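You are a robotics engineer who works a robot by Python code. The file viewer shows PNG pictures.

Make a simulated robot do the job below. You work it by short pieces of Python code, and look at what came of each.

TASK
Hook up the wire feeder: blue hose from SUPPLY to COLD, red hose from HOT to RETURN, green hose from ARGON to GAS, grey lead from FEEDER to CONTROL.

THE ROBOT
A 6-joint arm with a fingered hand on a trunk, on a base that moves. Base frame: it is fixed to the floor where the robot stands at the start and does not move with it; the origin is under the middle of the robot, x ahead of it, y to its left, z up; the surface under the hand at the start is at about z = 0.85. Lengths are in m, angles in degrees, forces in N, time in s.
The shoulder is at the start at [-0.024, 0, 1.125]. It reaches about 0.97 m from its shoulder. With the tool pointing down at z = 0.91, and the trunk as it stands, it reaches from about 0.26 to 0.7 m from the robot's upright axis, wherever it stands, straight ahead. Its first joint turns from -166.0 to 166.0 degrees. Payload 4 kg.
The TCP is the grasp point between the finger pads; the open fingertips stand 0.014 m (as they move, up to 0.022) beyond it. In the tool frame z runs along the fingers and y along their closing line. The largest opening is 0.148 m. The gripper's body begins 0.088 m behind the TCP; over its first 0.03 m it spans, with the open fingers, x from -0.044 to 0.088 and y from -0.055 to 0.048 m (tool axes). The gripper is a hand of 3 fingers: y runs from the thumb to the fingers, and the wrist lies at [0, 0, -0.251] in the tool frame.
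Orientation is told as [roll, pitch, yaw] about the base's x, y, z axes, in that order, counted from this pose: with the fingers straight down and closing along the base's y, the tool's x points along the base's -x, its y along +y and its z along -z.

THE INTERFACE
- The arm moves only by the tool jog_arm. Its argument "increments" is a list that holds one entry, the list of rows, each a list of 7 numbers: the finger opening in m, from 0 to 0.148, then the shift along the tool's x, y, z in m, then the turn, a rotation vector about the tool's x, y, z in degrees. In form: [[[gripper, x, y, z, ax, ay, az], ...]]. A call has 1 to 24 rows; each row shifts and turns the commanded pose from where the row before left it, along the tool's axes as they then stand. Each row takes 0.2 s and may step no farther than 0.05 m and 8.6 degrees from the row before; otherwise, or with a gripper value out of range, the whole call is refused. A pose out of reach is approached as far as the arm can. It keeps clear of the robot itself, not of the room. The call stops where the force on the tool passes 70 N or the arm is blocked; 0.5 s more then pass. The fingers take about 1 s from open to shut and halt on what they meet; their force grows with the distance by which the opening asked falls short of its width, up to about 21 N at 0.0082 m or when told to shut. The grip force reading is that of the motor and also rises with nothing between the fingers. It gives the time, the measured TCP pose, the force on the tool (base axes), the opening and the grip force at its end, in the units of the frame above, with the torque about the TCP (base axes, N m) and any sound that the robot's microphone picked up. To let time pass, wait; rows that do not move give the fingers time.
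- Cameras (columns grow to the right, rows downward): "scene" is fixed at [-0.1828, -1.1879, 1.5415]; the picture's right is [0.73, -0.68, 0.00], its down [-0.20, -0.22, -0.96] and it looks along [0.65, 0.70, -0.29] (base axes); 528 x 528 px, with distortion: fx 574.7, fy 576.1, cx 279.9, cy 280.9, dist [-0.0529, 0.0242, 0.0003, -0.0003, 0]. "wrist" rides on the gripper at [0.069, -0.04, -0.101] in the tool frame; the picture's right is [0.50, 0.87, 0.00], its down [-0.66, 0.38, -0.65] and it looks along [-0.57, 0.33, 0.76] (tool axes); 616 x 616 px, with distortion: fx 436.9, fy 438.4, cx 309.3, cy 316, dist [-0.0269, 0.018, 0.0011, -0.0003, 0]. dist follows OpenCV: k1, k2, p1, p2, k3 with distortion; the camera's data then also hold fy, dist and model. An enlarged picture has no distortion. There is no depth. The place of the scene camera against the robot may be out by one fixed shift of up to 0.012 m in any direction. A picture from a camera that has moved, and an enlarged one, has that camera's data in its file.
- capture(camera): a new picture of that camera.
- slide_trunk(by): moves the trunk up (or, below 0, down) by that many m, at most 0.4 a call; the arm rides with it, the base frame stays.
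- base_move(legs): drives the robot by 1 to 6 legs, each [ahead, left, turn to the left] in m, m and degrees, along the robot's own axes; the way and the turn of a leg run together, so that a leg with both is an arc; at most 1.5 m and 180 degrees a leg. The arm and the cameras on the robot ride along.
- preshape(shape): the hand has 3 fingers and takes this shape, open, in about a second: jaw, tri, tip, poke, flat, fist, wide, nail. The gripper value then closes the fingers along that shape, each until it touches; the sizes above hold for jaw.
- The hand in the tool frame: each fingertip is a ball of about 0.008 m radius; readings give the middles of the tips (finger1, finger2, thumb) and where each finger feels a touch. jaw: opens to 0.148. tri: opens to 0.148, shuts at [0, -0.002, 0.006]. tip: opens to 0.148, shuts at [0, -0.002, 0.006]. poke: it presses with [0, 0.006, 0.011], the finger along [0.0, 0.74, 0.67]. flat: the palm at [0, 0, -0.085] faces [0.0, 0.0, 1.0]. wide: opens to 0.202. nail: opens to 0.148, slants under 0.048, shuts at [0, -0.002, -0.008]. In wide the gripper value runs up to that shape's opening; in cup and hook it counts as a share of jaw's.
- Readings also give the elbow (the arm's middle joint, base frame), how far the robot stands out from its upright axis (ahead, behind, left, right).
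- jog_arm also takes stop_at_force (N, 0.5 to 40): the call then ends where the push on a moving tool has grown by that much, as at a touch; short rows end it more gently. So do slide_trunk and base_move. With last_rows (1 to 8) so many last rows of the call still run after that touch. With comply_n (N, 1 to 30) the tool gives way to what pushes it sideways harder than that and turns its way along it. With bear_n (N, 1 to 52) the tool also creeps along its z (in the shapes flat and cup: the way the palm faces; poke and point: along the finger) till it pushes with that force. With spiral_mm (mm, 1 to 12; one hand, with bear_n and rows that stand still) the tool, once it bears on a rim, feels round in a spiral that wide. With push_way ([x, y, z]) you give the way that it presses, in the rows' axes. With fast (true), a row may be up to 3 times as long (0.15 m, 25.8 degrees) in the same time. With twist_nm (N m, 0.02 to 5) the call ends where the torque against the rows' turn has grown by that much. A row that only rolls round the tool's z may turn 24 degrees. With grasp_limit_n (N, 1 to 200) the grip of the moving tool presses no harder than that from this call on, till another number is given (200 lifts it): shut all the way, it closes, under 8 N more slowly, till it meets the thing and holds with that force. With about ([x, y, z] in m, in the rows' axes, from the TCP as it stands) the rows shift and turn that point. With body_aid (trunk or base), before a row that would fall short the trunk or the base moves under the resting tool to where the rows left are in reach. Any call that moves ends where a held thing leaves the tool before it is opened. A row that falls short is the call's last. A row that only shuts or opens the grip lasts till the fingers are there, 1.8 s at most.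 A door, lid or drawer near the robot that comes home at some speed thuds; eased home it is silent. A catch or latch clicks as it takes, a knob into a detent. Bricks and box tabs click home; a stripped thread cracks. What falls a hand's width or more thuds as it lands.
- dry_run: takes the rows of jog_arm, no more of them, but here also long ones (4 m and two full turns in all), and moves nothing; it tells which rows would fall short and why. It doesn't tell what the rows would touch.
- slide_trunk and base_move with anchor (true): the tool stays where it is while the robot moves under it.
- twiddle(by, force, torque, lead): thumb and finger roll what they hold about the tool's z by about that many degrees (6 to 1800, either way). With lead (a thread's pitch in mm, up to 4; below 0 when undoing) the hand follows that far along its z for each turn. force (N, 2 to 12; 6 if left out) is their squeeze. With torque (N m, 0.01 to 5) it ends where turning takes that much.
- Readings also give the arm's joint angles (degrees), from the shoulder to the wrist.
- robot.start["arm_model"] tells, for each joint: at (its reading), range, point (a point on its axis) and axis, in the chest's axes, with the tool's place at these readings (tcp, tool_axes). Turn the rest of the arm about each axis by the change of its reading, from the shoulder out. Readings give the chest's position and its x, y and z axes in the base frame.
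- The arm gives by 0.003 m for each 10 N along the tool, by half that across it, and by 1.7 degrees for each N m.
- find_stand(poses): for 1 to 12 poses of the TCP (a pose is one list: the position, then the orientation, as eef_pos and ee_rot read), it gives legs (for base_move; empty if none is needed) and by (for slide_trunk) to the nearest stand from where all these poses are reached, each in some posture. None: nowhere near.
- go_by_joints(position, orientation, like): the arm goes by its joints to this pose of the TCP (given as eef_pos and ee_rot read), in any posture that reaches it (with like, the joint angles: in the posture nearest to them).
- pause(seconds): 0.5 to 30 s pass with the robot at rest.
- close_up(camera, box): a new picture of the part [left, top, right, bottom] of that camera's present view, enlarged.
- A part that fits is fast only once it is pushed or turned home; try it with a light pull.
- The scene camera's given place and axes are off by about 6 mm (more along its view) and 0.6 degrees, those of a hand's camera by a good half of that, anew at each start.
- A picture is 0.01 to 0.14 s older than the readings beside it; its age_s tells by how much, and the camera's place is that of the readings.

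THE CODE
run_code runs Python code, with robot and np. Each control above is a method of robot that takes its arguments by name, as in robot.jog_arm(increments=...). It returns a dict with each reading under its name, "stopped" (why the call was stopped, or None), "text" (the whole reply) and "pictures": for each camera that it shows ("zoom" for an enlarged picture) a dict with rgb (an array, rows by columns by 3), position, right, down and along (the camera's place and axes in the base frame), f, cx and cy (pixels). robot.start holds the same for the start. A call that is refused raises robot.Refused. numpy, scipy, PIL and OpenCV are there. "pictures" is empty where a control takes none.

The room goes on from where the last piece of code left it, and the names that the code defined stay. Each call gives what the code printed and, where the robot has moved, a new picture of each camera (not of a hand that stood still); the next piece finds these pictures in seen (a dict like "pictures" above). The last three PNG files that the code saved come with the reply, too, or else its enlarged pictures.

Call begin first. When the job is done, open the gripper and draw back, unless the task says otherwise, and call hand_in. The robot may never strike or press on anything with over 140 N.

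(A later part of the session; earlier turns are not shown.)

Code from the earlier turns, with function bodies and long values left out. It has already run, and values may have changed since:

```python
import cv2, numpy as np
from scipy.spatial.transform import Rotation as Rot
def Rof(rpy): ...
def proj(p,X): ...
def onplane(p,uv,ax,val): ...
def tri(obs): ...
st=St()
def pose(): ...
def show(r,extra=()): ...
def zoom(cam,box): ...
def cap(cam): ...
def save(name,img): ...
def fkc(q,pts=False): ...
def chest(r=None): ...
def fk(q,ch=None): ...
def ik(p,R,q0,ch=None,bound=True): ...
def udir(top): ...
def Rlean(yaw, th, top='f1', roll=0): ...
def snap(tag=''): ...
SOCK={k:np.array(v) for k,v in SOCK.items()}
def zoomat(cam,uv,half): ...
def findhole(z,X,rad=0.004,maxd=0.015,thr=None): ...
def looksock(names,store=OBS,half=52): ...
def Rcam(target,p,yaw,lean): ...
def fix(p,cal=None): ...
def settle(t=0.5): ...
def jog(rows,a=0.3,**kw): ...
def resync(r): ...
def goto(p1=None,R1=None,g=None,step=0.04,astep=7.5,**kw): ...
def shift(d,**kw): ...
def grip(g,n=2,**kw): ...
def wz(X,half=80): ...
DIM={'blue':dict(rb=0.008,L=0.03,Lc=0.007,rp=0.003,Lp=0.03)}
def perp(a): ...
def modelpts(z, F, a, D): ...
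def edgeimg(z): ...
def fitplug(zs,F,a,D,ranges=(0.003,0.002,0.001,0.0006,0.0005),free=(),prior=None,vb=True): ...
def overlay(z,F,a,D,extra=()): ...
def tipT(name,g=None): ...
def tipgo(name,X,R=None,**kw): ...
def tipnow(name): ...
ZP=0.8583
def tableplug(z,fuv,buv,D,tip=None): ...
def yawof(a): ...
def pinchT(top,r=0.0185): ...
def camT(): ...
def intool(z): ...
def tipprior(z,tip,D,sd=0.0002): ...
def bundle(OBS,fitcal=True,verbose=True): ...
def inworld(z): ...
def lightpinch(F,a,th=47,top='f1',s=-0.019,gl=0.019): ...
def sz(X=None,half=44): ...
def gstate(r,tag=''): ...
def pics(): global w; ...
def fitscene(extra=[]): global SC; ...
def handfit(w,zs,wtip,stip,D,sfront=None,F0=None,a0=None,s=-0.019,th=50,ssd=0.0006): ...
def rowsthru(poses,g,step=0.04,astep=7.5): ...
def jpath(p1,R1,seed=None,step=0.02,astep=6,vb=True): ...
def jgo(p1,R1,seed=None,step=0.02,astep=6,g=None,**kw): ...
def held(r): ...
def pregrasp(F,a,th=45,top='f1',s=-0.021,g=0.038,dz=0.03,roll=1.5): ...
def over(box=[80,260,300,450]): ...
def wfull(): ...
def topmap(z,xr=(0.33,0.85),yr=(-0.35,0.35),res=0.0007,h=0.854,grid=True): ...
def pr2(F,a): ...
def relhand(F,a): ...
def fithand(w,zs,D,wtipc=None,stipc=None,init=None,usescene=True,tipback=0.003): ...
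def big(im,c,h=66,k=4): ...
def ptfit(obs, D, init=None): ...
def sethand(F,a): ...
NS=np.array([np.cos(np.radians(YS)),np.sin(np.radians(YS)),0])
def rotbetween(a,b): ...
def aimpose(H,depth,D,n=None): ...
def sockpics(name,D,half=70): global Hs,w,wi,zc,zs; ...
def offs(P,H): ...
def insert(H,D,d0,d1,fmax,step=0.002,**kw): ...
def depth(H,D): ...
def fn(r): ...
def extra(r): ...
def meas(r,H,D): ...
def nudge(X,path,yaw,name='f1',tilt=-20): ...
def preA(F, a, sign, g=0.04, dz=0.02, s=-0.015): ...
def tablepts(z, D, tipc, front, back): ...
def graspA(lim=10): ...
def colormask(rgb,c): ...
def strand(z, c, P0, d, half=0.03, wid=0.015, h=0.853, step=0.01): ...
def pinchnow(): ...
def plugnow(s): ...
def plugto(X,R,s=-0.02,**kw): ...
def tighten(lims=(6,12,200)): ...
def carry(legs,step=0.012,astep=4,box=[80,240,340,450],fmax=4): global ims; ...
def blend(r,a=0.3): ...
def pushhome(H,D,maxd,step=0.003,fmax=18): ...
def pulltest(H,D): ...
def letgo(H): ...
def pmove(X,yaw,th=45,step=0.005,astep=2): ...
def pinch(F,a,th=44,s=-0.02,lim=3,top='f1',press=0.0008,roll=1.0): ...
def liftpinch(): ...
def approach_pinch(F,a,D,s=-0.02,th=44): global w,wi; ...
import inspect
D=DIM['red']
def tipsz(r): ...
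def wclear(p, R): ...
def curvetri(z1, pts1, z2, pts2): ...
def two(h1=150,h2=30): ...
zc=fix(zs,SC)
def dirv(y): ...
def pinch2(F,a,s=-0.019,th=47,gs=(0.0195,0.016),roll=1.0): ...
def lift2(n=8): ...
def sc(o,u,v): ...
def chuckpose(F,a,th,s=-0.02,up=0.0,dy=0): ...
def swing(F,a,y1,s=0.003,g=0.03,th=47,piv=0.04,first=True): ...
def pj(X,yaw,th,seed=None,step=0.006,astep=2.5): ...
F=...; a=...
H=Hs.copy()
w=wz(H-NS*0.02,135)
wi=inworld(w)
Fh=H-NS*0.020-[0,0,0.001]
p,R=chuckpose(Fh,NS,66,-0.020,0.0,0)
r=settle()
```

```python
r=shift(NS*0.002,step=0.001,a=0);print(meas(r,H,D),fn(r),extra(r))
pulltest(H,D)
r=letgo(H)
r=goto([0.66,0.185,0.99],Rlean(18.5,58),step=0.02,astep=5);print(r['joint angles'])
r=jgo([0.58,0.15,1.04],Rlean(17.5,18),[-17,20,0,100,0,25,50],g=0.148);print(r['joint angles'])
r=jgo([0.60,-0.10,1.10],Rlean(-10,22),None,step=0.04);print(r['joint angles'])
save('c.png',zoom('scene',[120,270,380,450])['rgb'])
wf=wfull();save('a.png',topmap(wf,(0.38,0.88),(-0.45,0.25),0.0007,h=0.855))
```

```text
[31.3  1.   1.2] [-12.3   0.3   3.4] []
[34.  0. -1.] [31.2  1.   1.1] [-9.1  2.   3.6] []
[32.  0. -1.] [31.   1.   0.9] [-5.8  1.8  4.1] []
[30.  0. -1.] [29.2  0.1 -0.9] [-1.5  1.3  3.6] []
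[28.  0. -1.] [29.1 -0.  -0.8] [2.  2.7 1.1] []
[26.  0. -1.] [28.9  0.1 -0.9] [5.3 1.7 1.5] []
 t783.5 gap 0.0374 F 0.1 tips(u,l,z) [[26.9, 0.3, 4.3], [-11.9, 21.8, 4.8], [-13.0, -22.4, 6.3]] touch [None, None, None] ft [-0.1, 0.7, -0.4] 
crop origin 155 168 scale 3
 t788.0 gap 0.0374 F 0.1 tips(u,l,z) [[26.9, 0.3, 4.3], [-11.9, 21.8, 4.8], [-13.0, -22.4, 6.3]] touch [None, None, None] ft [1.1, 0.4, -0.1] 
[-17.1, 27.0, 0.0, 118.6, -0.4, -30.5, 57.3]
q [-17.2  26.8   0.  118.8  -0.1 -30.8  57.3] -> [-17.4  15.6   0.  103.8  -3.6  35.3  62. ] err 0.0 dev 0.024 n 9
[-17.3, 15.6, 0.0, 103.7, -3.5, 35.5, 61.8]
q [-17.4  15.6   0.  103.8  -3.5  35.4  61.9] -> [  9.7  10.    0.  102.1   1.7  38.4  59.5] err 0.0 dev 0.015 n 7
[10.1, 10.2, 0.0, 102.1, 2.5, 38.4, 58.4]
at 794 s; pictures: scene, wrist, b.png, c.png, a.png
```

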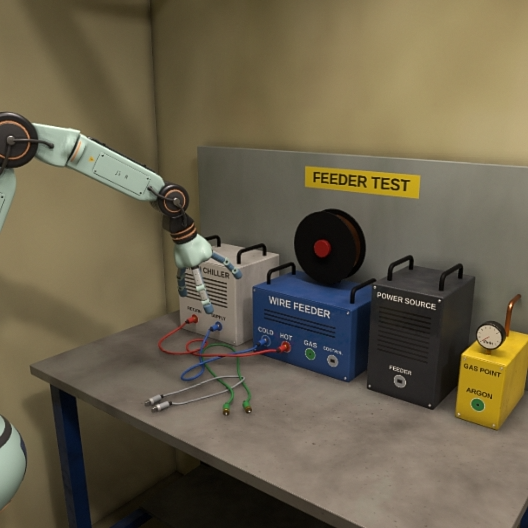

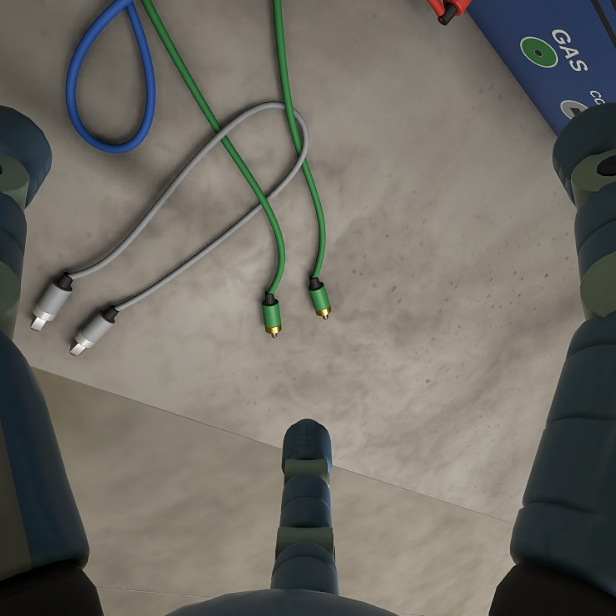

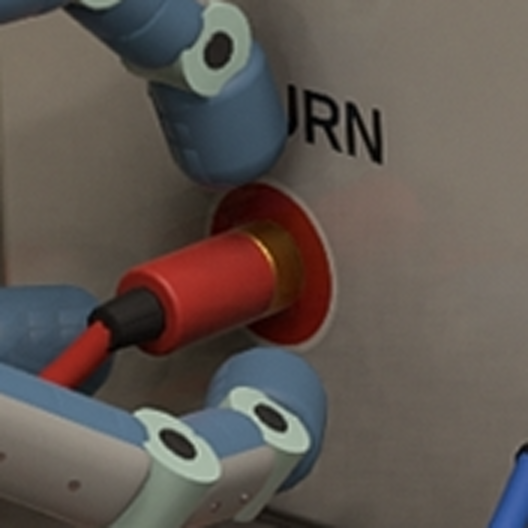

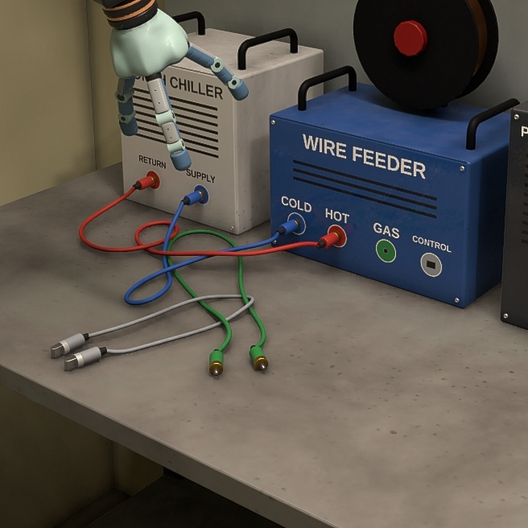

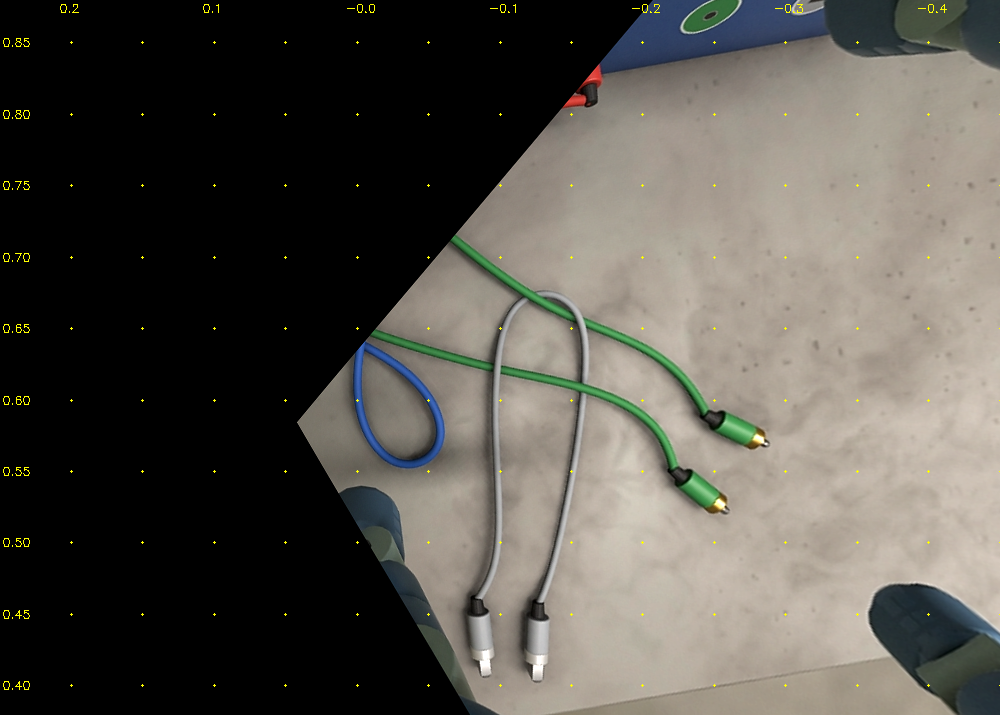

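```python
src=inspect.getsource(looksock);print(src)
r=robot.base_move(legs=[[0.075,-0.43,0]]);resync(r);print(r['text'])
```

```text
clock: 798.1
eef_pos: [0.6761, -0.531, 1.0994]
ee_rot: [11.3, 19.0, -157.7]
ft_force: [0.2, 0.3, -0.4]
wrist_torque: [0.01, -0.02, -0.01]
finger_gap: 0.1478
gripper_force: 0.1
shape: jaw
fingertips: [[0.0707, 0.0409, 0.0061], [-0.0707, 0.0412, 0.0056], [-0.0002, -0.0818, 0.0068]]
joint angles: [9.9, 10.2, 0.0, 102.1, 2.1, 38.4, 58.8]
elbow: [0.2696, -0.4608, 1.4701]
trunk travel left (down, up): [-0.275, 0.042]
robot x, y, heading: [0.1457, -0.4439, 0.4]
stands out: [0.62, 0.278, 0.343, 0.26]
chest position: [0.0907, -0.4419, 1.1294]
chest axes: [[0.9912, 0.0031, -0.1323], [-0.0031, 1.0, 0.0002], [0.1323, 0.0002, 0.9912]]
stops so far: 1
at 798 s; pictures: scene, wrist
```

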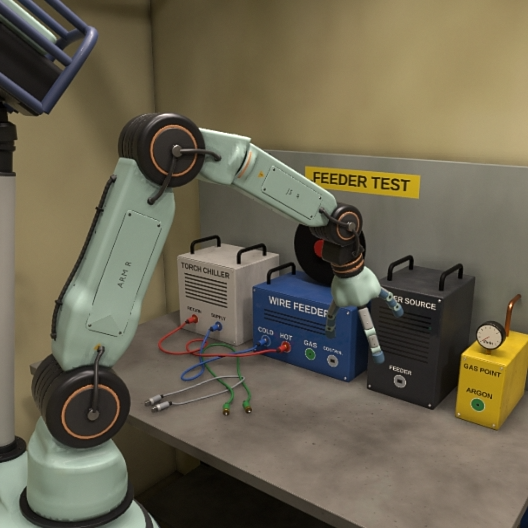

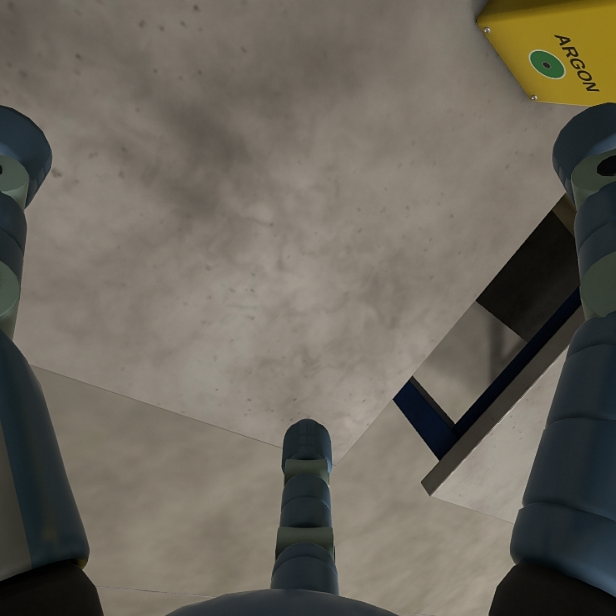

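```python
OB2={k:[] for k in ['GAS','CONTROL','FEEDER','ARGON']}
def look2():
    w=wfull();out=[]
    for k in OB2:
        X=SOCK[k]
        if (X-w['position'])@w['along']<0.05:continue
        uv=proj(w,X)
        if not(30<uv[0]<586 and 30<uv[1]<586):continue
        z=inworld(wz(X,52));b=findhole(z,X,rad=0.0035 if k in('GAS','ARGON') else 0.005,maxd=0.02)
        if b is None:out.append(k+':none');continue
        OB2[k].append((z,b[1]));out.append(f'{k}:{b[0]*1000:.1f}/{b[2]*1000:.1f}')
    print(out)
for p,rpy in [([0.66,-0.64,1.02],[0,14,-40]),([0.70,-0.66,1.0],[0,14,5]),([0.68,-0.50,1.0],[0,14,-60]),([0.67,-0.47,1.0],[0,14,-25]),([0.65,-0.42,1.0],[0,14,15]),([0.64,-0.27,1.0],[0,14,-25]),([0.64,-0.20,1.0],[0,14,-55])]:
    R=Rof(rpy)@np.eye(3);R=Rot.from_euler('z',rpy[2],degrees=True).as_matrix()@Rof([0,rpy[1],0])
    r=jgo(p,R,None,step=0.04,astep=7.5);r=settle();resync(r);look2()
for k,o in OB2.items():
    if len(o)>1:X,e=tri(o);print(k,X.round(4),(e*1000).round(1),'was',SOCK[k])
```

```text
q [  9.9  10.2   0.  102.1   2.2  38.2  58.7] -> [ 23.   39.3   0.   65.4   7.1  81.7 -74.9] err 0.0 dev 0.012 n 17
['FEEDER:6.3/9.4', 'ARGON:none']
q [ 23.1  39.6   0.   64.9   7.2  82.3 -74.7] -> [  19.2   48.9    0.    50.    -3.2   86.7 -113.6] err 0.0 dev 0.001 n 7
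['CONTROL:none', 'FEEDER:4.3/14.5', 'ARGON:3.4/6.9']
q [  19.2   48.6    0.    50.9   -3.1   86.  -113.5] -> [ 11.2  34.7   0.   76.8  12.7  70.8 -46.3] err 0.0 dev 0.008 n 9
['FEEDER:3.0/15.8', 'ARGON:none']
q [ 11.1  34.9   0.   76.6  12.3  70.8 -46. ] -> [  5.5  35.7   0.   74.8   5.6  75.2 -72.4] err 0.0 dev 0.001 n 5
['CONTROL:2.7/16.1', 'FEEDER:2.7/15.8']
q [  5.5  35.6   0.   74.8   5.6  75.4 -72.7] -> [ -3.6  32.9   0.   79.9  -3.3  73.4 -99.9] err 0.0 dev 0.001 n 6
['GAS:none', 'CONTROL:2.6/14.7']
q [ -3.5  32.6   0.   80.5  -3.3  73.  -99.8] -> [-14.6  33.7   0.   78.9   7.4  71.  -53.3] err 0.0 dev 0.004 n 6
['GAS:5.4/6.4', 'CONTROL:2.1/16.0']
q [-14.7  33.8   0.   79.    7.4  70.8 -53.1] -> [-19.6  32.9   0.   80.6  12.3  63.5 -21.2] err 0.0 dev 0.001 n 4
['GAS:3.8/6.3', 'CONTROL:none']
GAS [ 0.8378 -0.2182  0.8988] [0.7 0.7] was [ 0.8311 -0.2144  0.9028]
CONTROL [ 0.8477 -0.2878  0.9012] [0.8 0.4 1.2] was [ 0.8467 -0.2858  0.9002]
FEEDER [ 0.8839 -0.4748  0.9   ] [2.2 1.5 0.4 0.8] was [ 0.8788 -0.4731  0.9005]
at 816 s; pictures: scene, wrist, 1161_zoom.png, 1166_zoom.png, 1168_zoom.png
```

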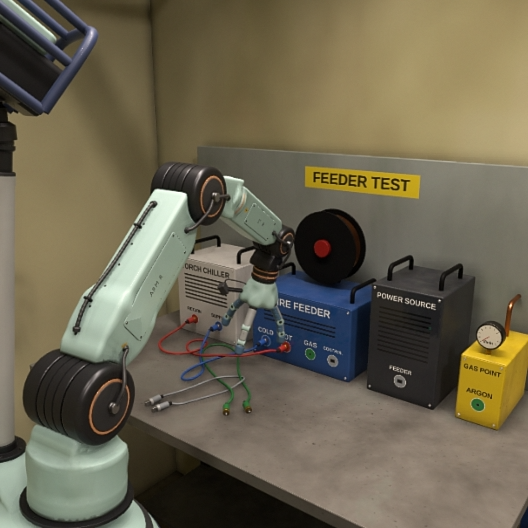

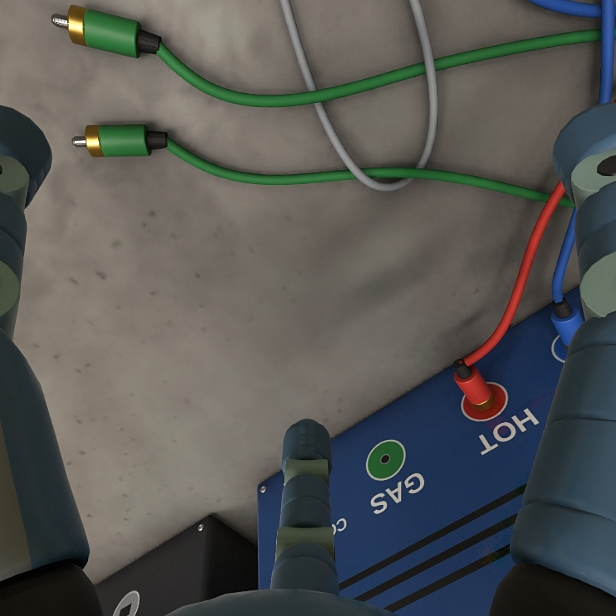

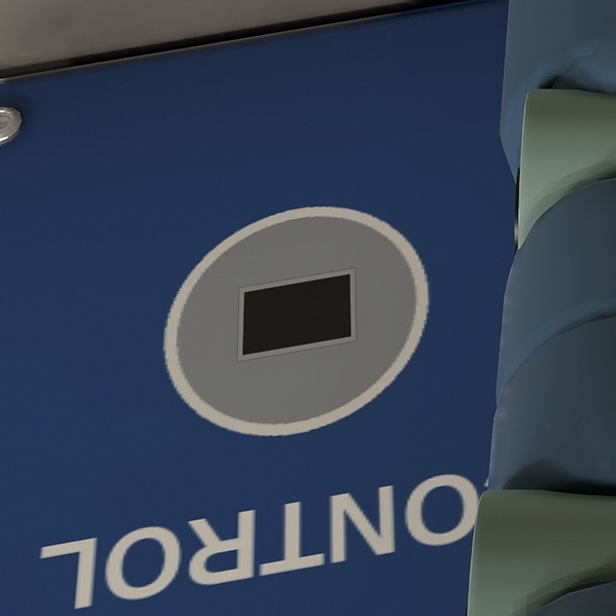

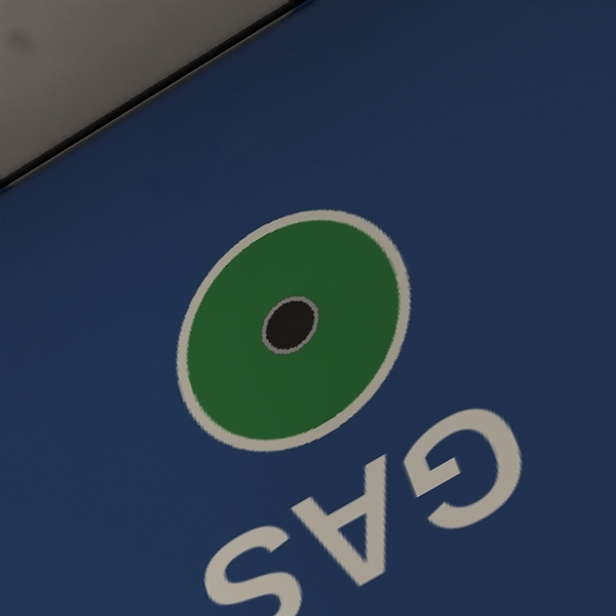

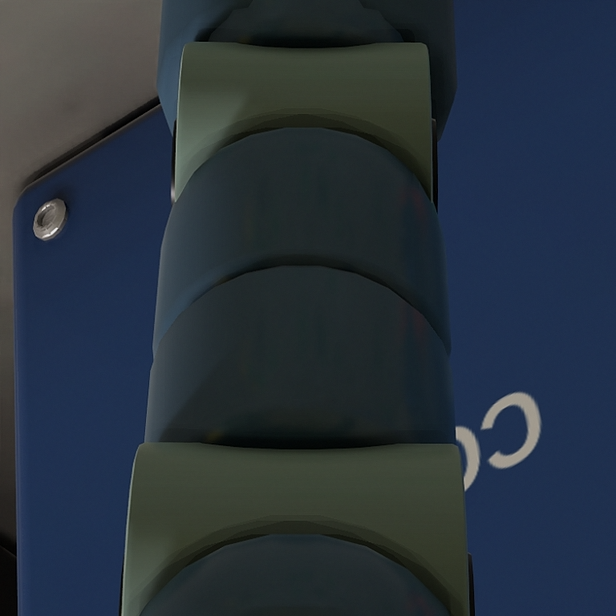

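```python
SOCK['CONTROL']=np.array([0.8477,-0.2878,0.901]);SOCK['GAS']=np.mean([onplane(z,uv,2,0.901) for z,uv in OB2['GAS']],0)
SOCK['FEEDER']=tri(OB2['FEEDER'][1:])[0];SOCK['ARGON']=onplane(*OB2['ARGON'][0],2,0.901)
print({k:SOCK[k].round(4) for k in OB2},[round(float((SOCK[k]-SOCK['RETURN'])@NS),4) for k in SOCK])
wf0=wfull()
DIM['green']=dict(rb=0.008,L=0.03,Lc=0.007,rp=0,Lp=0.010);D=DIM['green']
r=jgo([0.57,-0.27,1.0],Rlean(-110,18),None,step=0.04,astep=7.5);r=settle();resync(r);print(r['joint angles'])
wf=wfull();save('a.png',np.hstack([topmap(w_,(0.48,0.70),(-0.33,-0.11),0.0004,h=0.854) for w_ in (wf0,wf)]))
for y in(-110,-100,-90):
    R=Rlean(y,47);print(y,ik(np.array([0.585,-0.23,0.87]),R,np.array(r['joint angles'])),wclear([0.585,-0.23,0.87],R))
wg=inworld(wz([0.555,-0.255,0.858],110));save('b.png',wg['rgb'])
```

```text
{'GAS': array([ 0.8353, -0.2185,  0.901 ]), 'CONTROL': array([ 0.8477, -0.2878,  0.901 ]), 'FEEDER': array([ 0.8823, -0.4744,  0.9011]), 'ARGON': array([ 0.915, -0.662,  0.901])} [0.0, -0.0007, -0.0007, -0.0019, -0.0006, -0.0007, 0.0004, -0.0007]
q [-19.6  33.4   0.   79.6  12.   64.3 -21.2] -> [ -28.    26.6    0.    94.   -16.7   67.4 -153.2] err 0.0 dev 0.010 n 21
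[-27.9, 26.3, 0.0, 94.4, -16.4, 67.3, -153.3]
-110 (array([ -35.5,   61.7,    0. ,   61.5,  -27.8,   93.1, -143.4]), 0.0) 0.15664844272876366
-100 (array([ -37.7,   58.9,    0. ,   68.4,  -33.1,   87.4, -146.7]), 0.0) 0.1856013891017921
-90 (array([ -39.8,   55.9,    0. ,   75.6,  -38.7,   81.4, -149.1]), 0.0) 0.21648029655421278
at 821 s; pictures: scene, wrist, a.png, b.png
```

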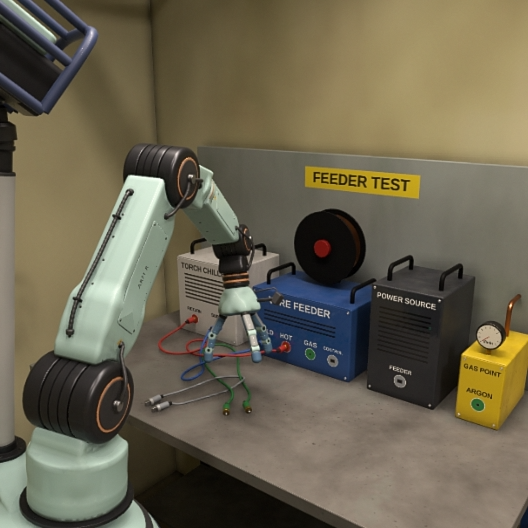

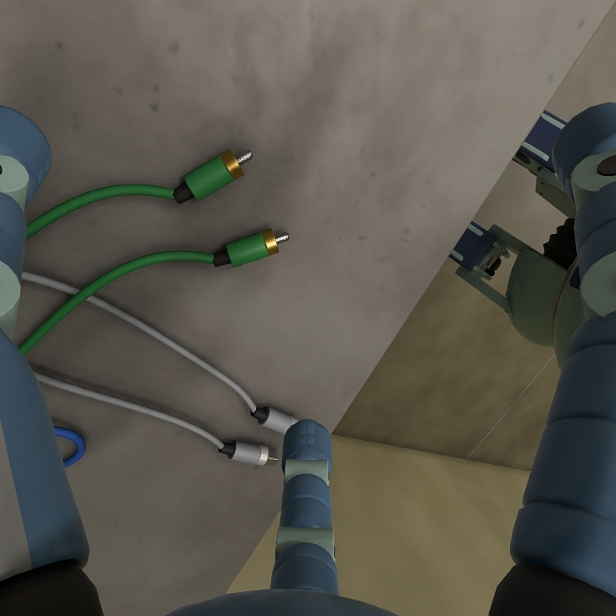

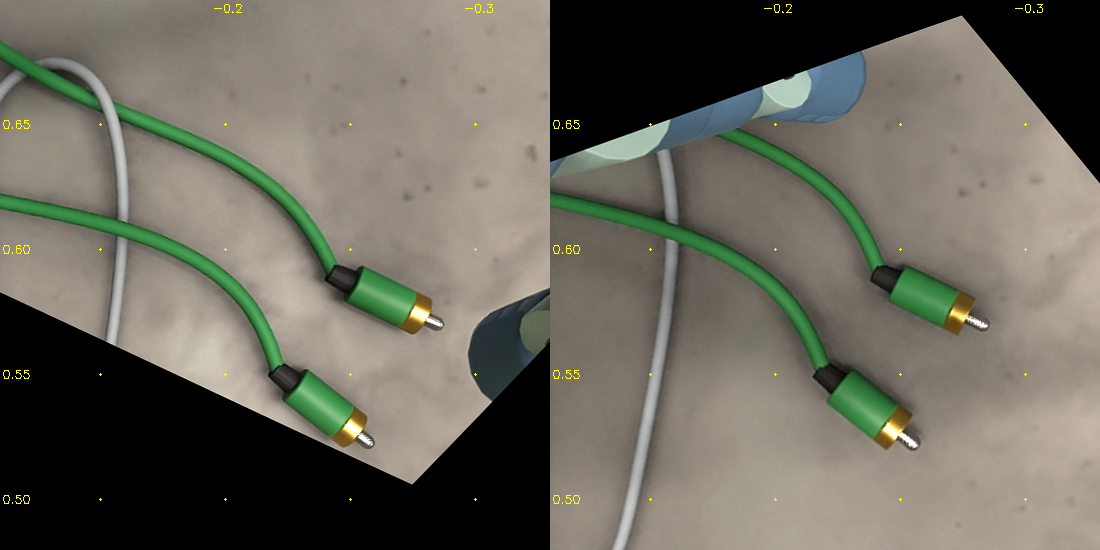

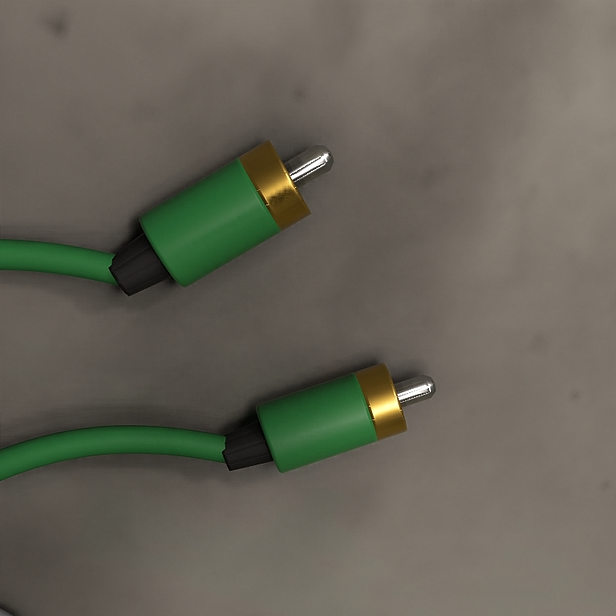

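```python
F,a=tablepts(wg,D,(322,158),(289,178),(161,252))
F1g,a1g=tablepts(wg,D,(424,387),(396,398),(266,438))
print(strand(wf,'green',(0.592,-0.196),(0.7,0.7),half=0.02,wid=0.012,h=0.854,step=0.01).round(4))
print(strand(wf0,'green',(0.592,-0.196),(0.7,0.7),half=0.02,wid=0.012,h=0.854,step=0.01).round(4))
R=Rlean(yawof(a),47,'f1',1.0);P=F+a*-0.021;p=P-R@pinchT('f1')
r=jgo(p+[0,0,0.05],R,None,step=0.03,astep=7,g=0.04)
r=pregrasp(F,a,47,'f1',-0.021,g=0.04,dz=0.016,roll=1.0);r=settle();gstate(r)
w=wz(st.cp+st.cR@np.array([0,0,0.02]),120);wi=inworld(w)
F2,a2,_=fitplug([wi],F,a,D,ranges=(0.003,0.002,0.001,0.0006),prior=lambda F,a:[(F[2]-ZP)/0.0005,a[2]/0.01])
save('a.png',overlay(wi,F2,a2,D))
```

```text
F [ 0.5742 -0.2771  0.8583] yaw -116.1 len 0.0374 0.0297
F [ 0.5287 -0.2505  0.8583] yaw -129.1 len 0.0372 0.0304
[[ 0.5756 -0.2078  0.0065]
 [ 0.5832 -0.2014  0.0059]
 [ 0.5898 -0.1938  0.0058]
 [ 0.5956 -0.1855  0.006 ]
 [ 0.6005 -0.1762  0.0066]]
[[ 0.5772 -0.2095  0.0055]
 [ 0.5848 -0.203   0.0055]
 [ 0.5913 -0.1953  0.0056]
 [ 0.5968 -0.1866  0.0059]
 [ 0.6015 -0.1772  0.0063]]
q [ -27.9   26.2    0.    94.3  -16.5   67.4 -153.3] -> [ -32.6   54.8    0.    66.8  -26.1   95.  -141.3] err 0.0 dev 0.005 n 5
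 t823.9 gap 0.0405 F 0.1 tips(u,l,z) [[28.5, 0.3, 5.5], [-14.0, 24.3, 5.0], [-14.3, -24.4, 5.4]] touch [None, None, None] ft [0.6, -0.6, 0.9] 
F [ 0.5745 -0.2772  0.8588] yaw -115.2 pitch 1.7 inl 62/68 {}
at 824 s; pictures: scene, wrist, a.png
```

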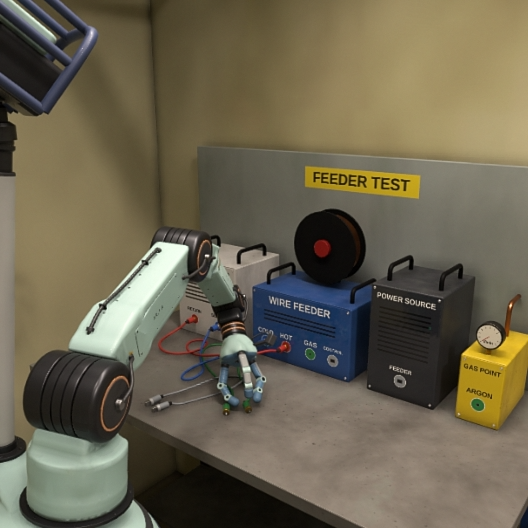

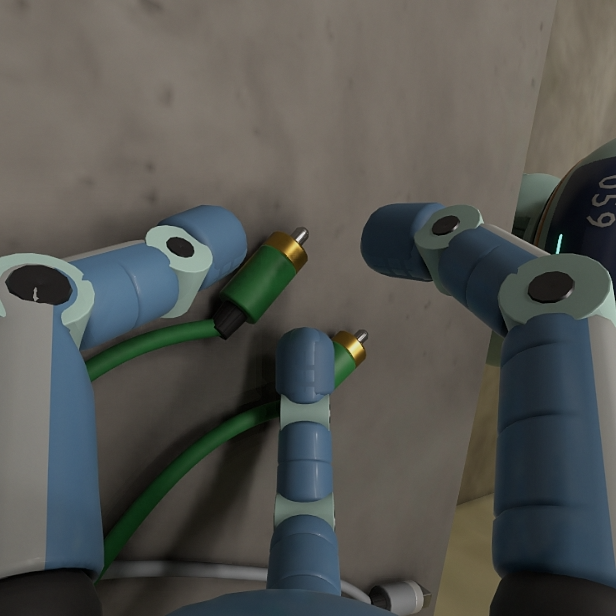

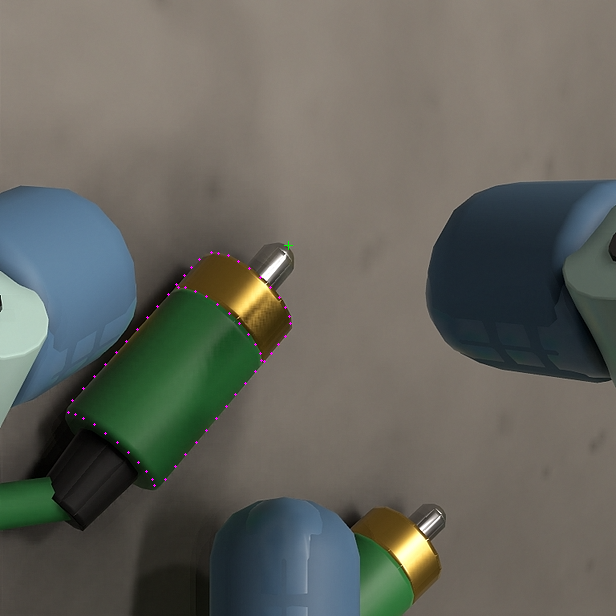

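```python
F,a=F2.copy(),dirv(yawof(a2))
r=pinch2(F,a,-0.022)
r=lift2()
if held(r):
    if r['gripper_force']<2.5:r=grip(0.0125,2,grasp_limit_n=3.5)
    r=shift([0,0,0.006],step=0.002);gstate(r)
if held(r):
    r=pmove([0.59,-0.225,0.877],-106,47,step=0.005,astep=2)
wf=wfull()
save('a.png',np.hstack([wz(st.cp+st.cR@np.array([0,0,0.02]),150)['rgb'][33:583,33:583],topmap(wf,(0.48,0.70),(-0.33,-0.11),0.0004,h=0.854)]))
print(strand(wf,'green',(0.592,-0.196),(0.7,0.7),half=0.02,wid=0.012,h=0.854,step=0.01).round(4))
```

```text
STOPPED stopped in row 6: the force on the tool changed by as much as was asked; the commanded pose now lies on the row's line, as far along as the tool got
touch at [ 0.5 -0.3  1.3]
 t829.0 gap 0.0248 F 0.1 tips(u,l,z) [[20.8, -0.9, 6.5], [-10.1, 18.1, 5.6], [-8.8, -16.2, 5.6]] touch [None, [-5.9, 1.4, 6.7], [-6.6, 0.6, 9.7]] ft [0.9, -0.5, 7.0] 
0.0195 t831.0 gap 0.0172 F 0.6 tips(u,l,z) [[15.9, 0.2, 4.4], [-7.0, 16.6, 5.0], [-7.5, -12.4, 6.4]] touch [None, [-0.4, -6.8, 1.0], [-3.0, 3.1, 5.8]] ft [0.3, 0.7, 3.3] 
0.016 t832.8 gap 0.0156 F 0.5 tips(u,l,z) [[14.5, -0.9, 4.8], [-7.1, 14.7, 6.0], [-7.5, -12.4, 6.4]] touch [None, [0.4, -4.1, 0.5], [-1.8, 3.5, 3.8]] ft [0.9, 0.6, 2.9] 
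[0.8755 0.8586 0.8586]
 t837.5 gap 0.0142 F 0.6 tips(u,l,z) [[16.2, -0.1, 6.5], [-8.9, 14.8, 6.3], [-6.8, -13.0, 7.6]] touch [None, [-0.2, -6.1, 1.0], [-1.1, 5.7, 0.4]] ft [0.1, 0.2, -0.2] 
[0.8861 0.8676 0.8688]
 t839.2 gap 0.0135 F 1.0 tips(u,l,z) [[13.2, -0.2, 5.5], [-7.8, 14.7, 6.1], [-7.8, -13.2, 5.9]] touch [None, [1.0, -5.7, 0.0], [-0.9, 5.6, 0.9]] ft [-0.2, 0.5, -1.0] 
 t841.1 gap 0.0147 F 2.8 tips(u,l,z) [[12.1, 0.4, 3.8], [-7.8, 14.7, 6.1], [-7.8, -13.2, 5.9]] touch [None, [0.5, -5.5, 0.2], [-0.8, 6.0, 0.8]] ft [0.1, -0.4, 0.2] 
[[ 0.576  -0.2082  0.0062]
 [ 0.5854 -0.2035  0.0135]
 [ 0.5925 -0.1965  0.0171]
 [ 0.5985 -0.1883  0.02  ]
 [ 0.5993 -0.175   0.0043]]
at 841 s; pictures: scene, wrist, a.png
```

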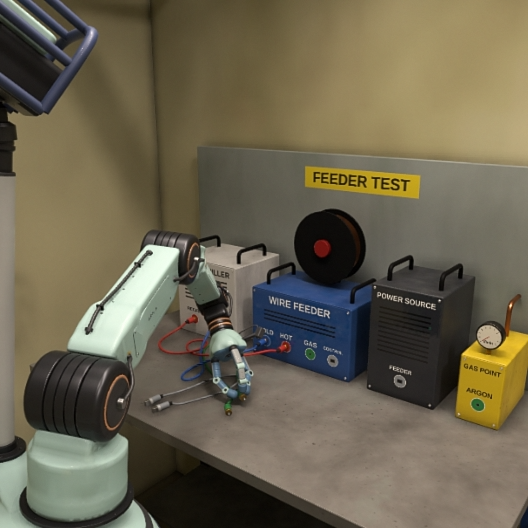

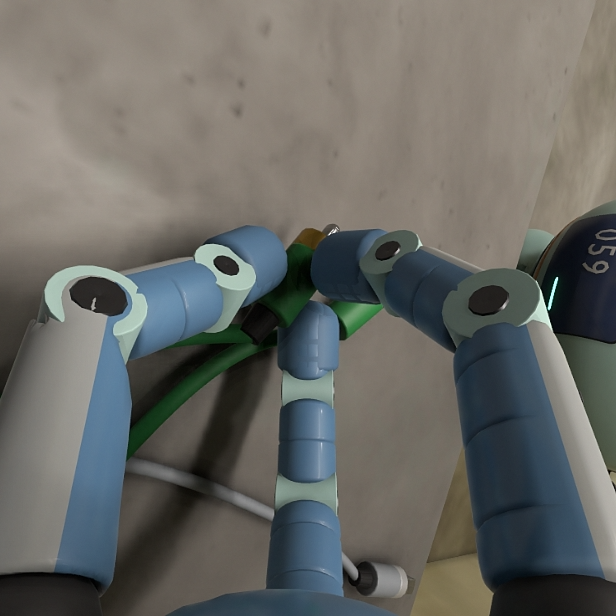

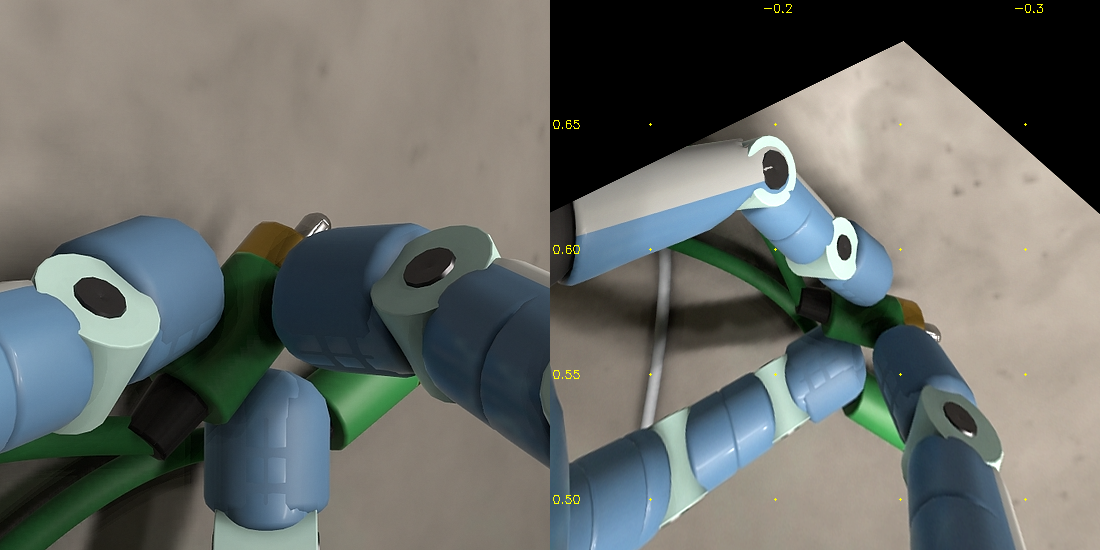

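```python
r=pmove([0.5903,-0.1925,0.877],-96,46,step=0.005,astep=2)
ims=[two()]
r=pmove([0.5903,-0.1925,0.8665],-96,46,step=0.003);print(tipsz(r))
ims.append(two());save('a.png',np.hstack(ims))
```

```text
t842.9 gap 0.0138 F 2.9 tips(u,l,z) [[12.1, 0.4, 3.8], [-7.5, 14.0, 5.7], [-7.6, -13.0, 7.2]] touch [None, [-0.9, -6.2, 1.6], [-0.9, 5.2, -0.5]] ft [-1.8, -0.5, -0.3] 
 t844.5 gap 0.0138 F 3.1 tips(u,l,z) [[12.1, 0.4, 3.8], [-7.5, 14.0, 5.7], [-7.6, -13.0, 7.2]] touch [None, [-0.6, -5.5, 1.7], [-1.4, 5.3, -0.6]] ft [-0.2, -0.5, 0.1] 
[0.8836 0.8681 0.8671]
at 846 s; pictures: scene, wrist, a.png
```

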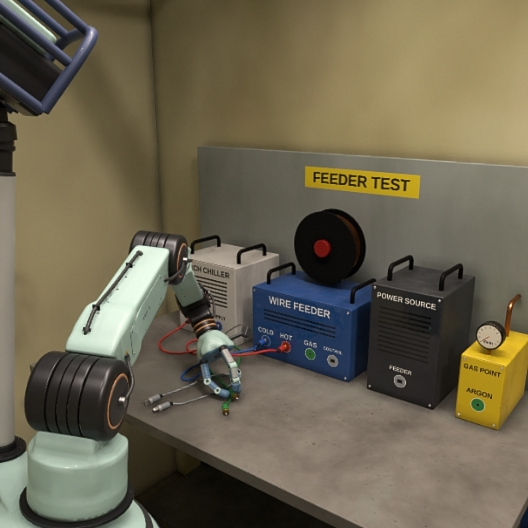

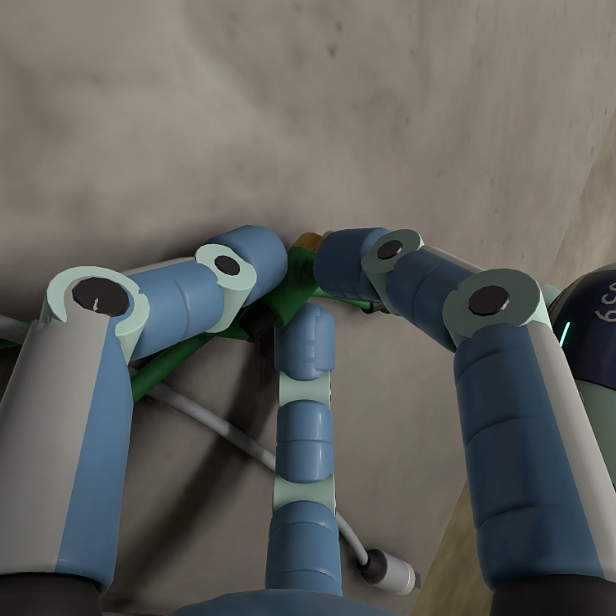

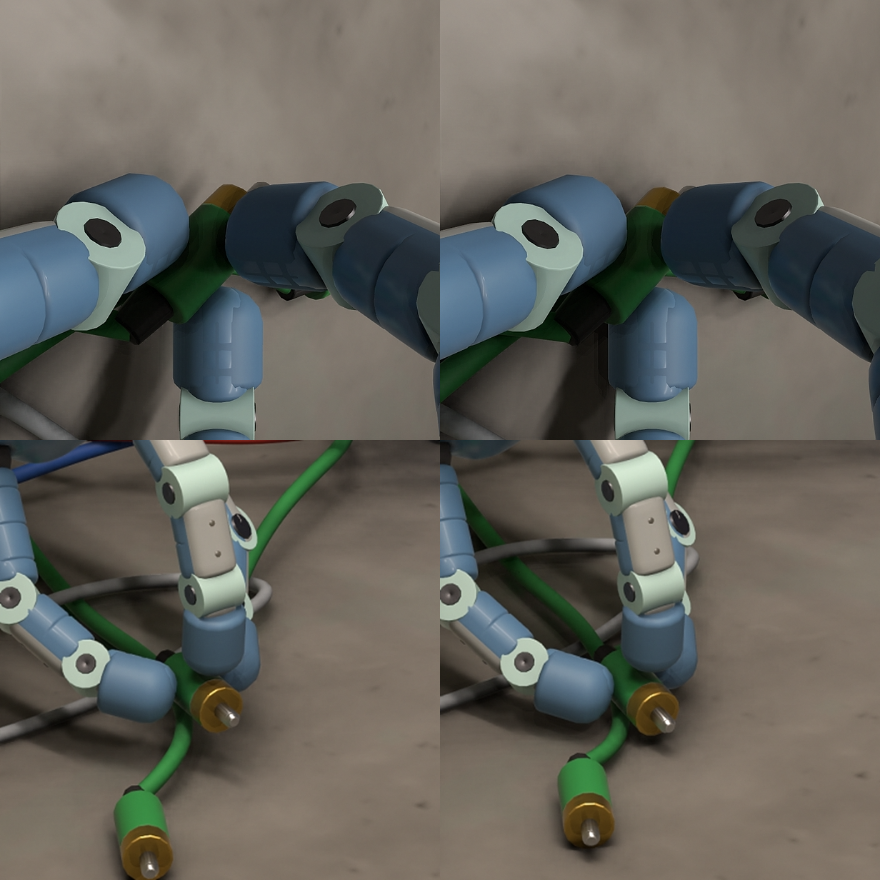

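```python
def rechuck(pre=0.002,press=0.0025,g=0.022):
    global ims
    r=shift([0,0,-pre],step=0.001);gstate(r)
    r=grip(g,2,grasp_limit_n=200);gstate(r)
    r=shift([0,0,-0.010],step=0.001,stop_at_force=2.5);gstate(r)
    r=shift([0,0,-press],a=0);gstate(r);print(tipsz(r))
    ims=[two()]
    r=grip(0.0,1,grasp_limit_n=3);r=settle();gstate(r);print(tipsz(r))
    ims.append(two());save('a.png',np.hstack(ims));return r
r=rechuck()
```

```text
t846.6 gap 0.0143 F 3.0 tips(u,l,z) [[12.1, 0.4, 3.8], [-8.1, 14.7, 5.9], [-6.7, -12.4, 6.2]] touch [None, [0.5, -5.6, 1.1], [-2.0, 5.1, -0.7]] ft [0.3, 0.2, 1.0] 
 t848.1 gap 0.021 F 0.1 tips(u,l,z) [[14.6, 0.5, 4.5], [-8.8, 19.0, 6.3], [-9.1, -15.6, 5.8]] touch [None, None, None] ft [-0.6, -0.3, 0.8] 
STOPPED stopped in row 5: the force on the tool changed by as much as was asked; the commanded pose now lies on the row's line, as far along as the tool got
 t849.8 gap 0.0215 F 0.1 tips(u,l,z) [[14.6, 0.5, 4.5], [-8.8, 18.4, 5.3], [-9.1, -15.6, 5.8]] touch [None, None, None] ft [-0.4, -0.4, 2.1] stopped in row 5: the force on the tool changed by as much as was asked; the commanded pose now lies on the row's line, as far along as the tool got
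 t850.5 gap 0.0207 F 0.0 tips(u,l,z) [[14.6, 0.5, 4.5], [-7.1, 16.8, 5.2], [-9.1, -15.6, 5.8]] touch [None, None, None] ft [-0.8, 1.4, 6.2] 
[0.8796 0.8635 0.8616]
 t852.1 gap 0.0119 F 3.5 tips(u,l,z) [[8.4, -0.4, 6.4], [-5.6, 15.1, 5.1], [-8.3, -13.6, 5.3]] touch [[-1.7, 3.0, 8.0], [-1.1, -6.7, 3.0], [-0.8, 6.8, -0.1]] ft [-1.5, -0.1, 4.8] 
[0.873  0.8638 0.8618]
at 852 s; pictures: scene, wrist, a.png
```

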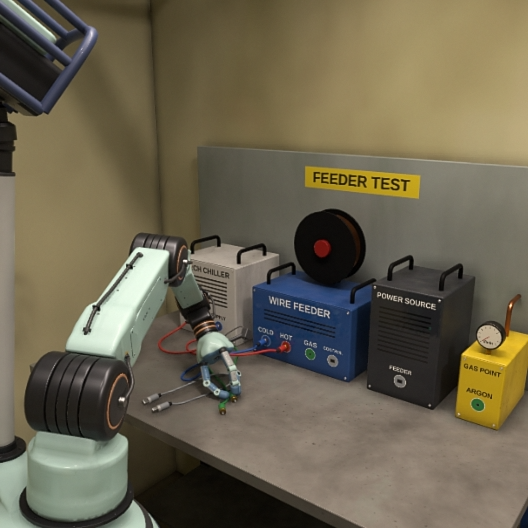

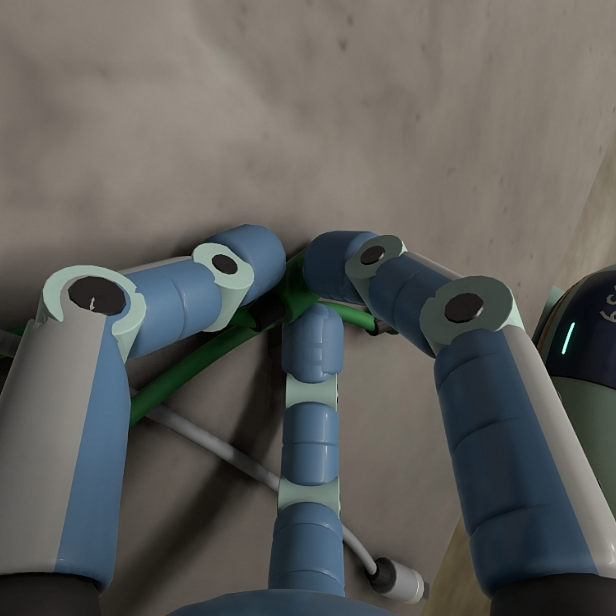

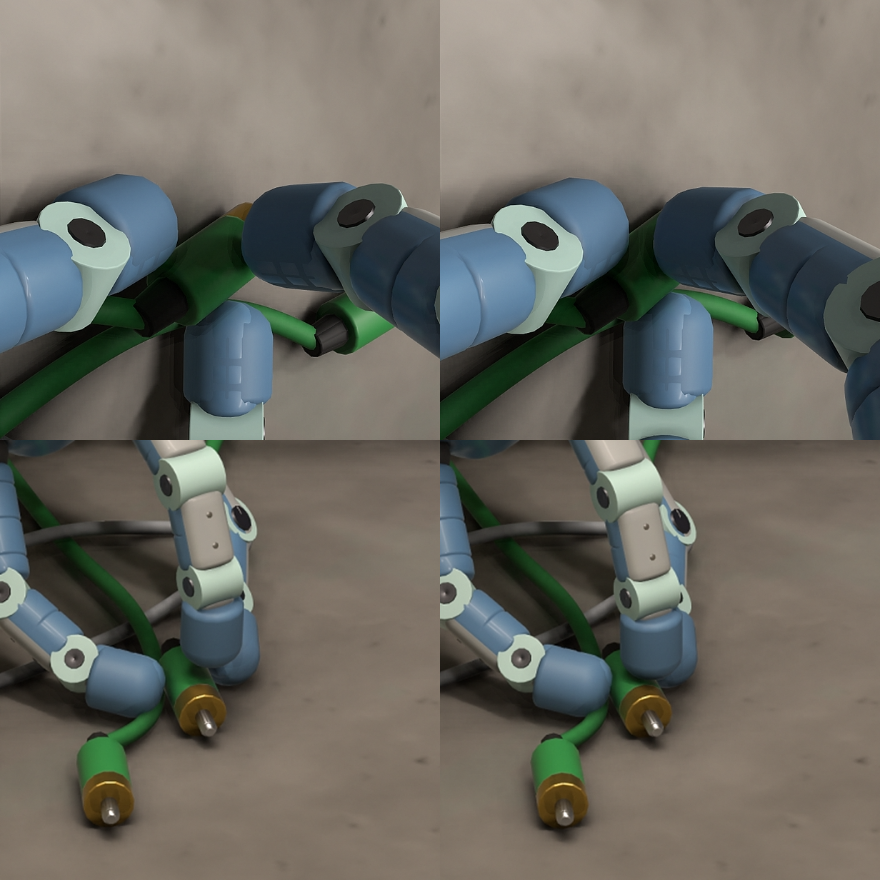

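```python
r=shift([0,0,0.0012],a=0);gstate(r)
for i in range(3):
    r=shift([0.006,-0.02,-0.001],step=0.004,a=0.1);gstate(r);print(tipsz(r))
    if not held(r):break
save('a.png',np.hstack([wz(st.cp+st.cR@np.array([0,0,0.02]),150)['rgb'][44:572,44:572],sz(None,50)['rgb']]))
```

```text
t852.6 gap 0.0124 F 3.0 tips(u,l,z) [[8.4, -0.4, 6.4], [-5.6, 15.1, 5.1], [-8.3, -13.6, 5.3]] touch [[-1.8, 3.5, 6.8], [-1.7, -5.2, 3.8], [0.3, 6.7, -0.1]] ft [-0.5, 0.3, 3.9] 
 t854.2 gap 0.0124 F 3.0 tips(u,l,z) [[8.2, -1.5, 5.2], [-5.7, 15.3, 4.9], [-8.3, -13.6, 5.3]] touch [[-3.5, 4.2, 8.8], [-0.8, -5.6, 2.4], [-1.1, 6.7, 0.4]] ft [-0.4, 0.6, 3.4] 
[0.8748 0.865  0.8629]
 t856.1 gap 0.0124 F 2.8 tips(u,l,z) [[7.6, -1.8, 4.9], [-6.1, 16.3, 5.2], [-8.3, -13.6, 5.3]] touch [[-2.0, 4.9, 6.9], [-0.5, -6.8, 1.7], [-1.1, 7.0, -0.4]] ft [-0.6, 1.3, 5.9] 
[0.8727 0.8626 0.861 ]
 t857.6 gap 0.0124 F 3.0 tips(u,l,z) [[7.6, -1.8, 4.9], [-6.1, 16.3, 5.2], [-8.3, -13.6, 5.3]] touch [[-1.5, 4.2, 9.2], [0.6, -5.5, 1.8], [-0.9, 7.2, 0.7]] ft [0.1, 2.6, 7.5] 
[0.8727 0.8626 0.861 ]
at 858 s; pictures: scene, wrist, a.png
```

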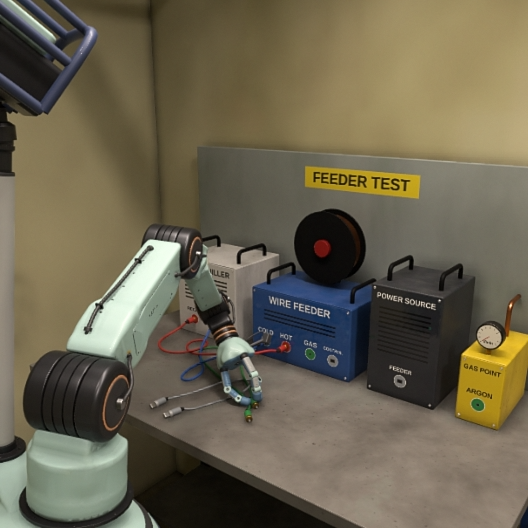

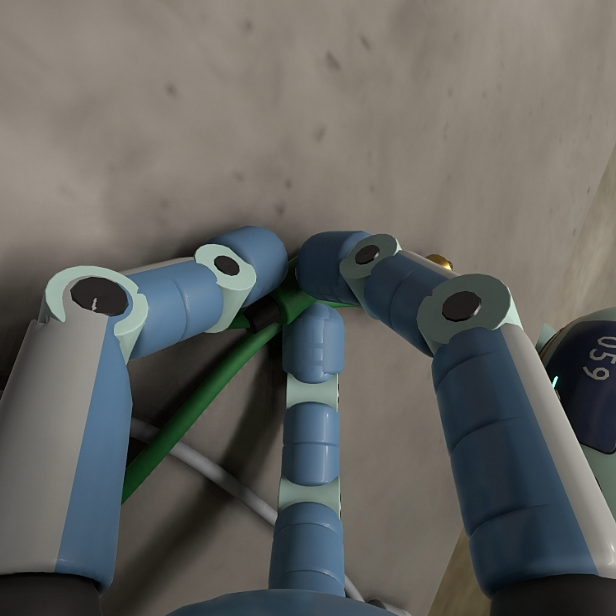

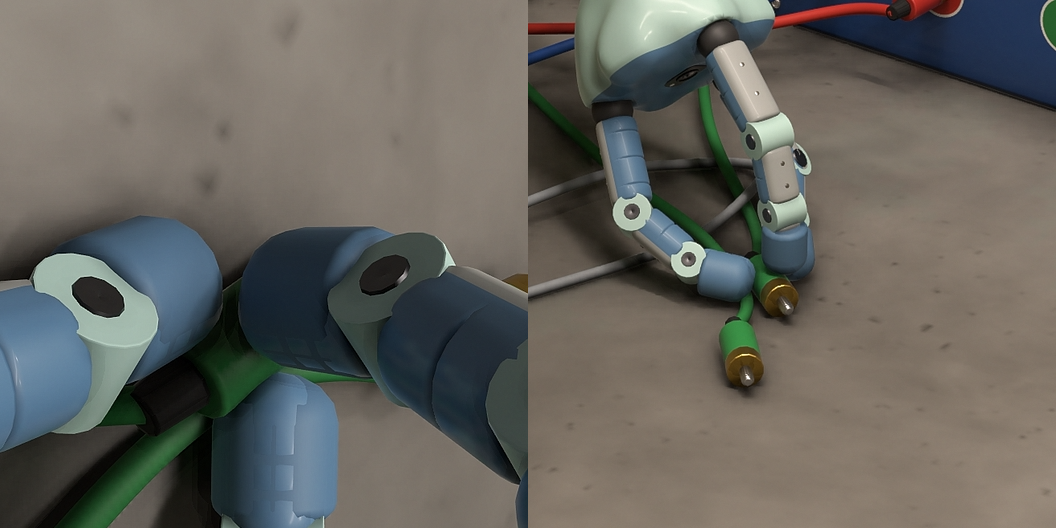

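```python
r=shift([0,0,0.002],a=0)
r=grip(0.034,2,grasp_limit_n=200);gstate(r)
r=shift([0,0,0.04],step=0.01);resync(r)
r=jgo([0.61,-0.29,0.99],Rlean(-110,14),None,step=0.03,astep=7.5,g=0.148);r=settle();resync(r)
wf=wfull();save('a.png',topmap(wf,(0.42,0.74),(-0.42,-0.08),0.0005,h=0.854))
wg=inworld(wz([0.59,-0.285,0.858],110));save('b.png',wg['rgb'])
```

```text
t860.8 gap 0.0341 F 0.0 tips(u,l,z) [[25.1, -1.0, 6.2], [-9.7, 20.6, 5.3], [-13.0, -21.0, 6.1]] touch [None, None, None] ft [1.5, -1.6, 5.3] 
q [ -35.9   53.3    0.    71.6  -36.2   86.1 -151.9] -> [ -22.8   28.8    0.    90.4  -14.6   64.3 -159.4] err 0.0 dev 0.005 n 5
at 864 s; pictures: scene, wrist, a.png, b.png
```

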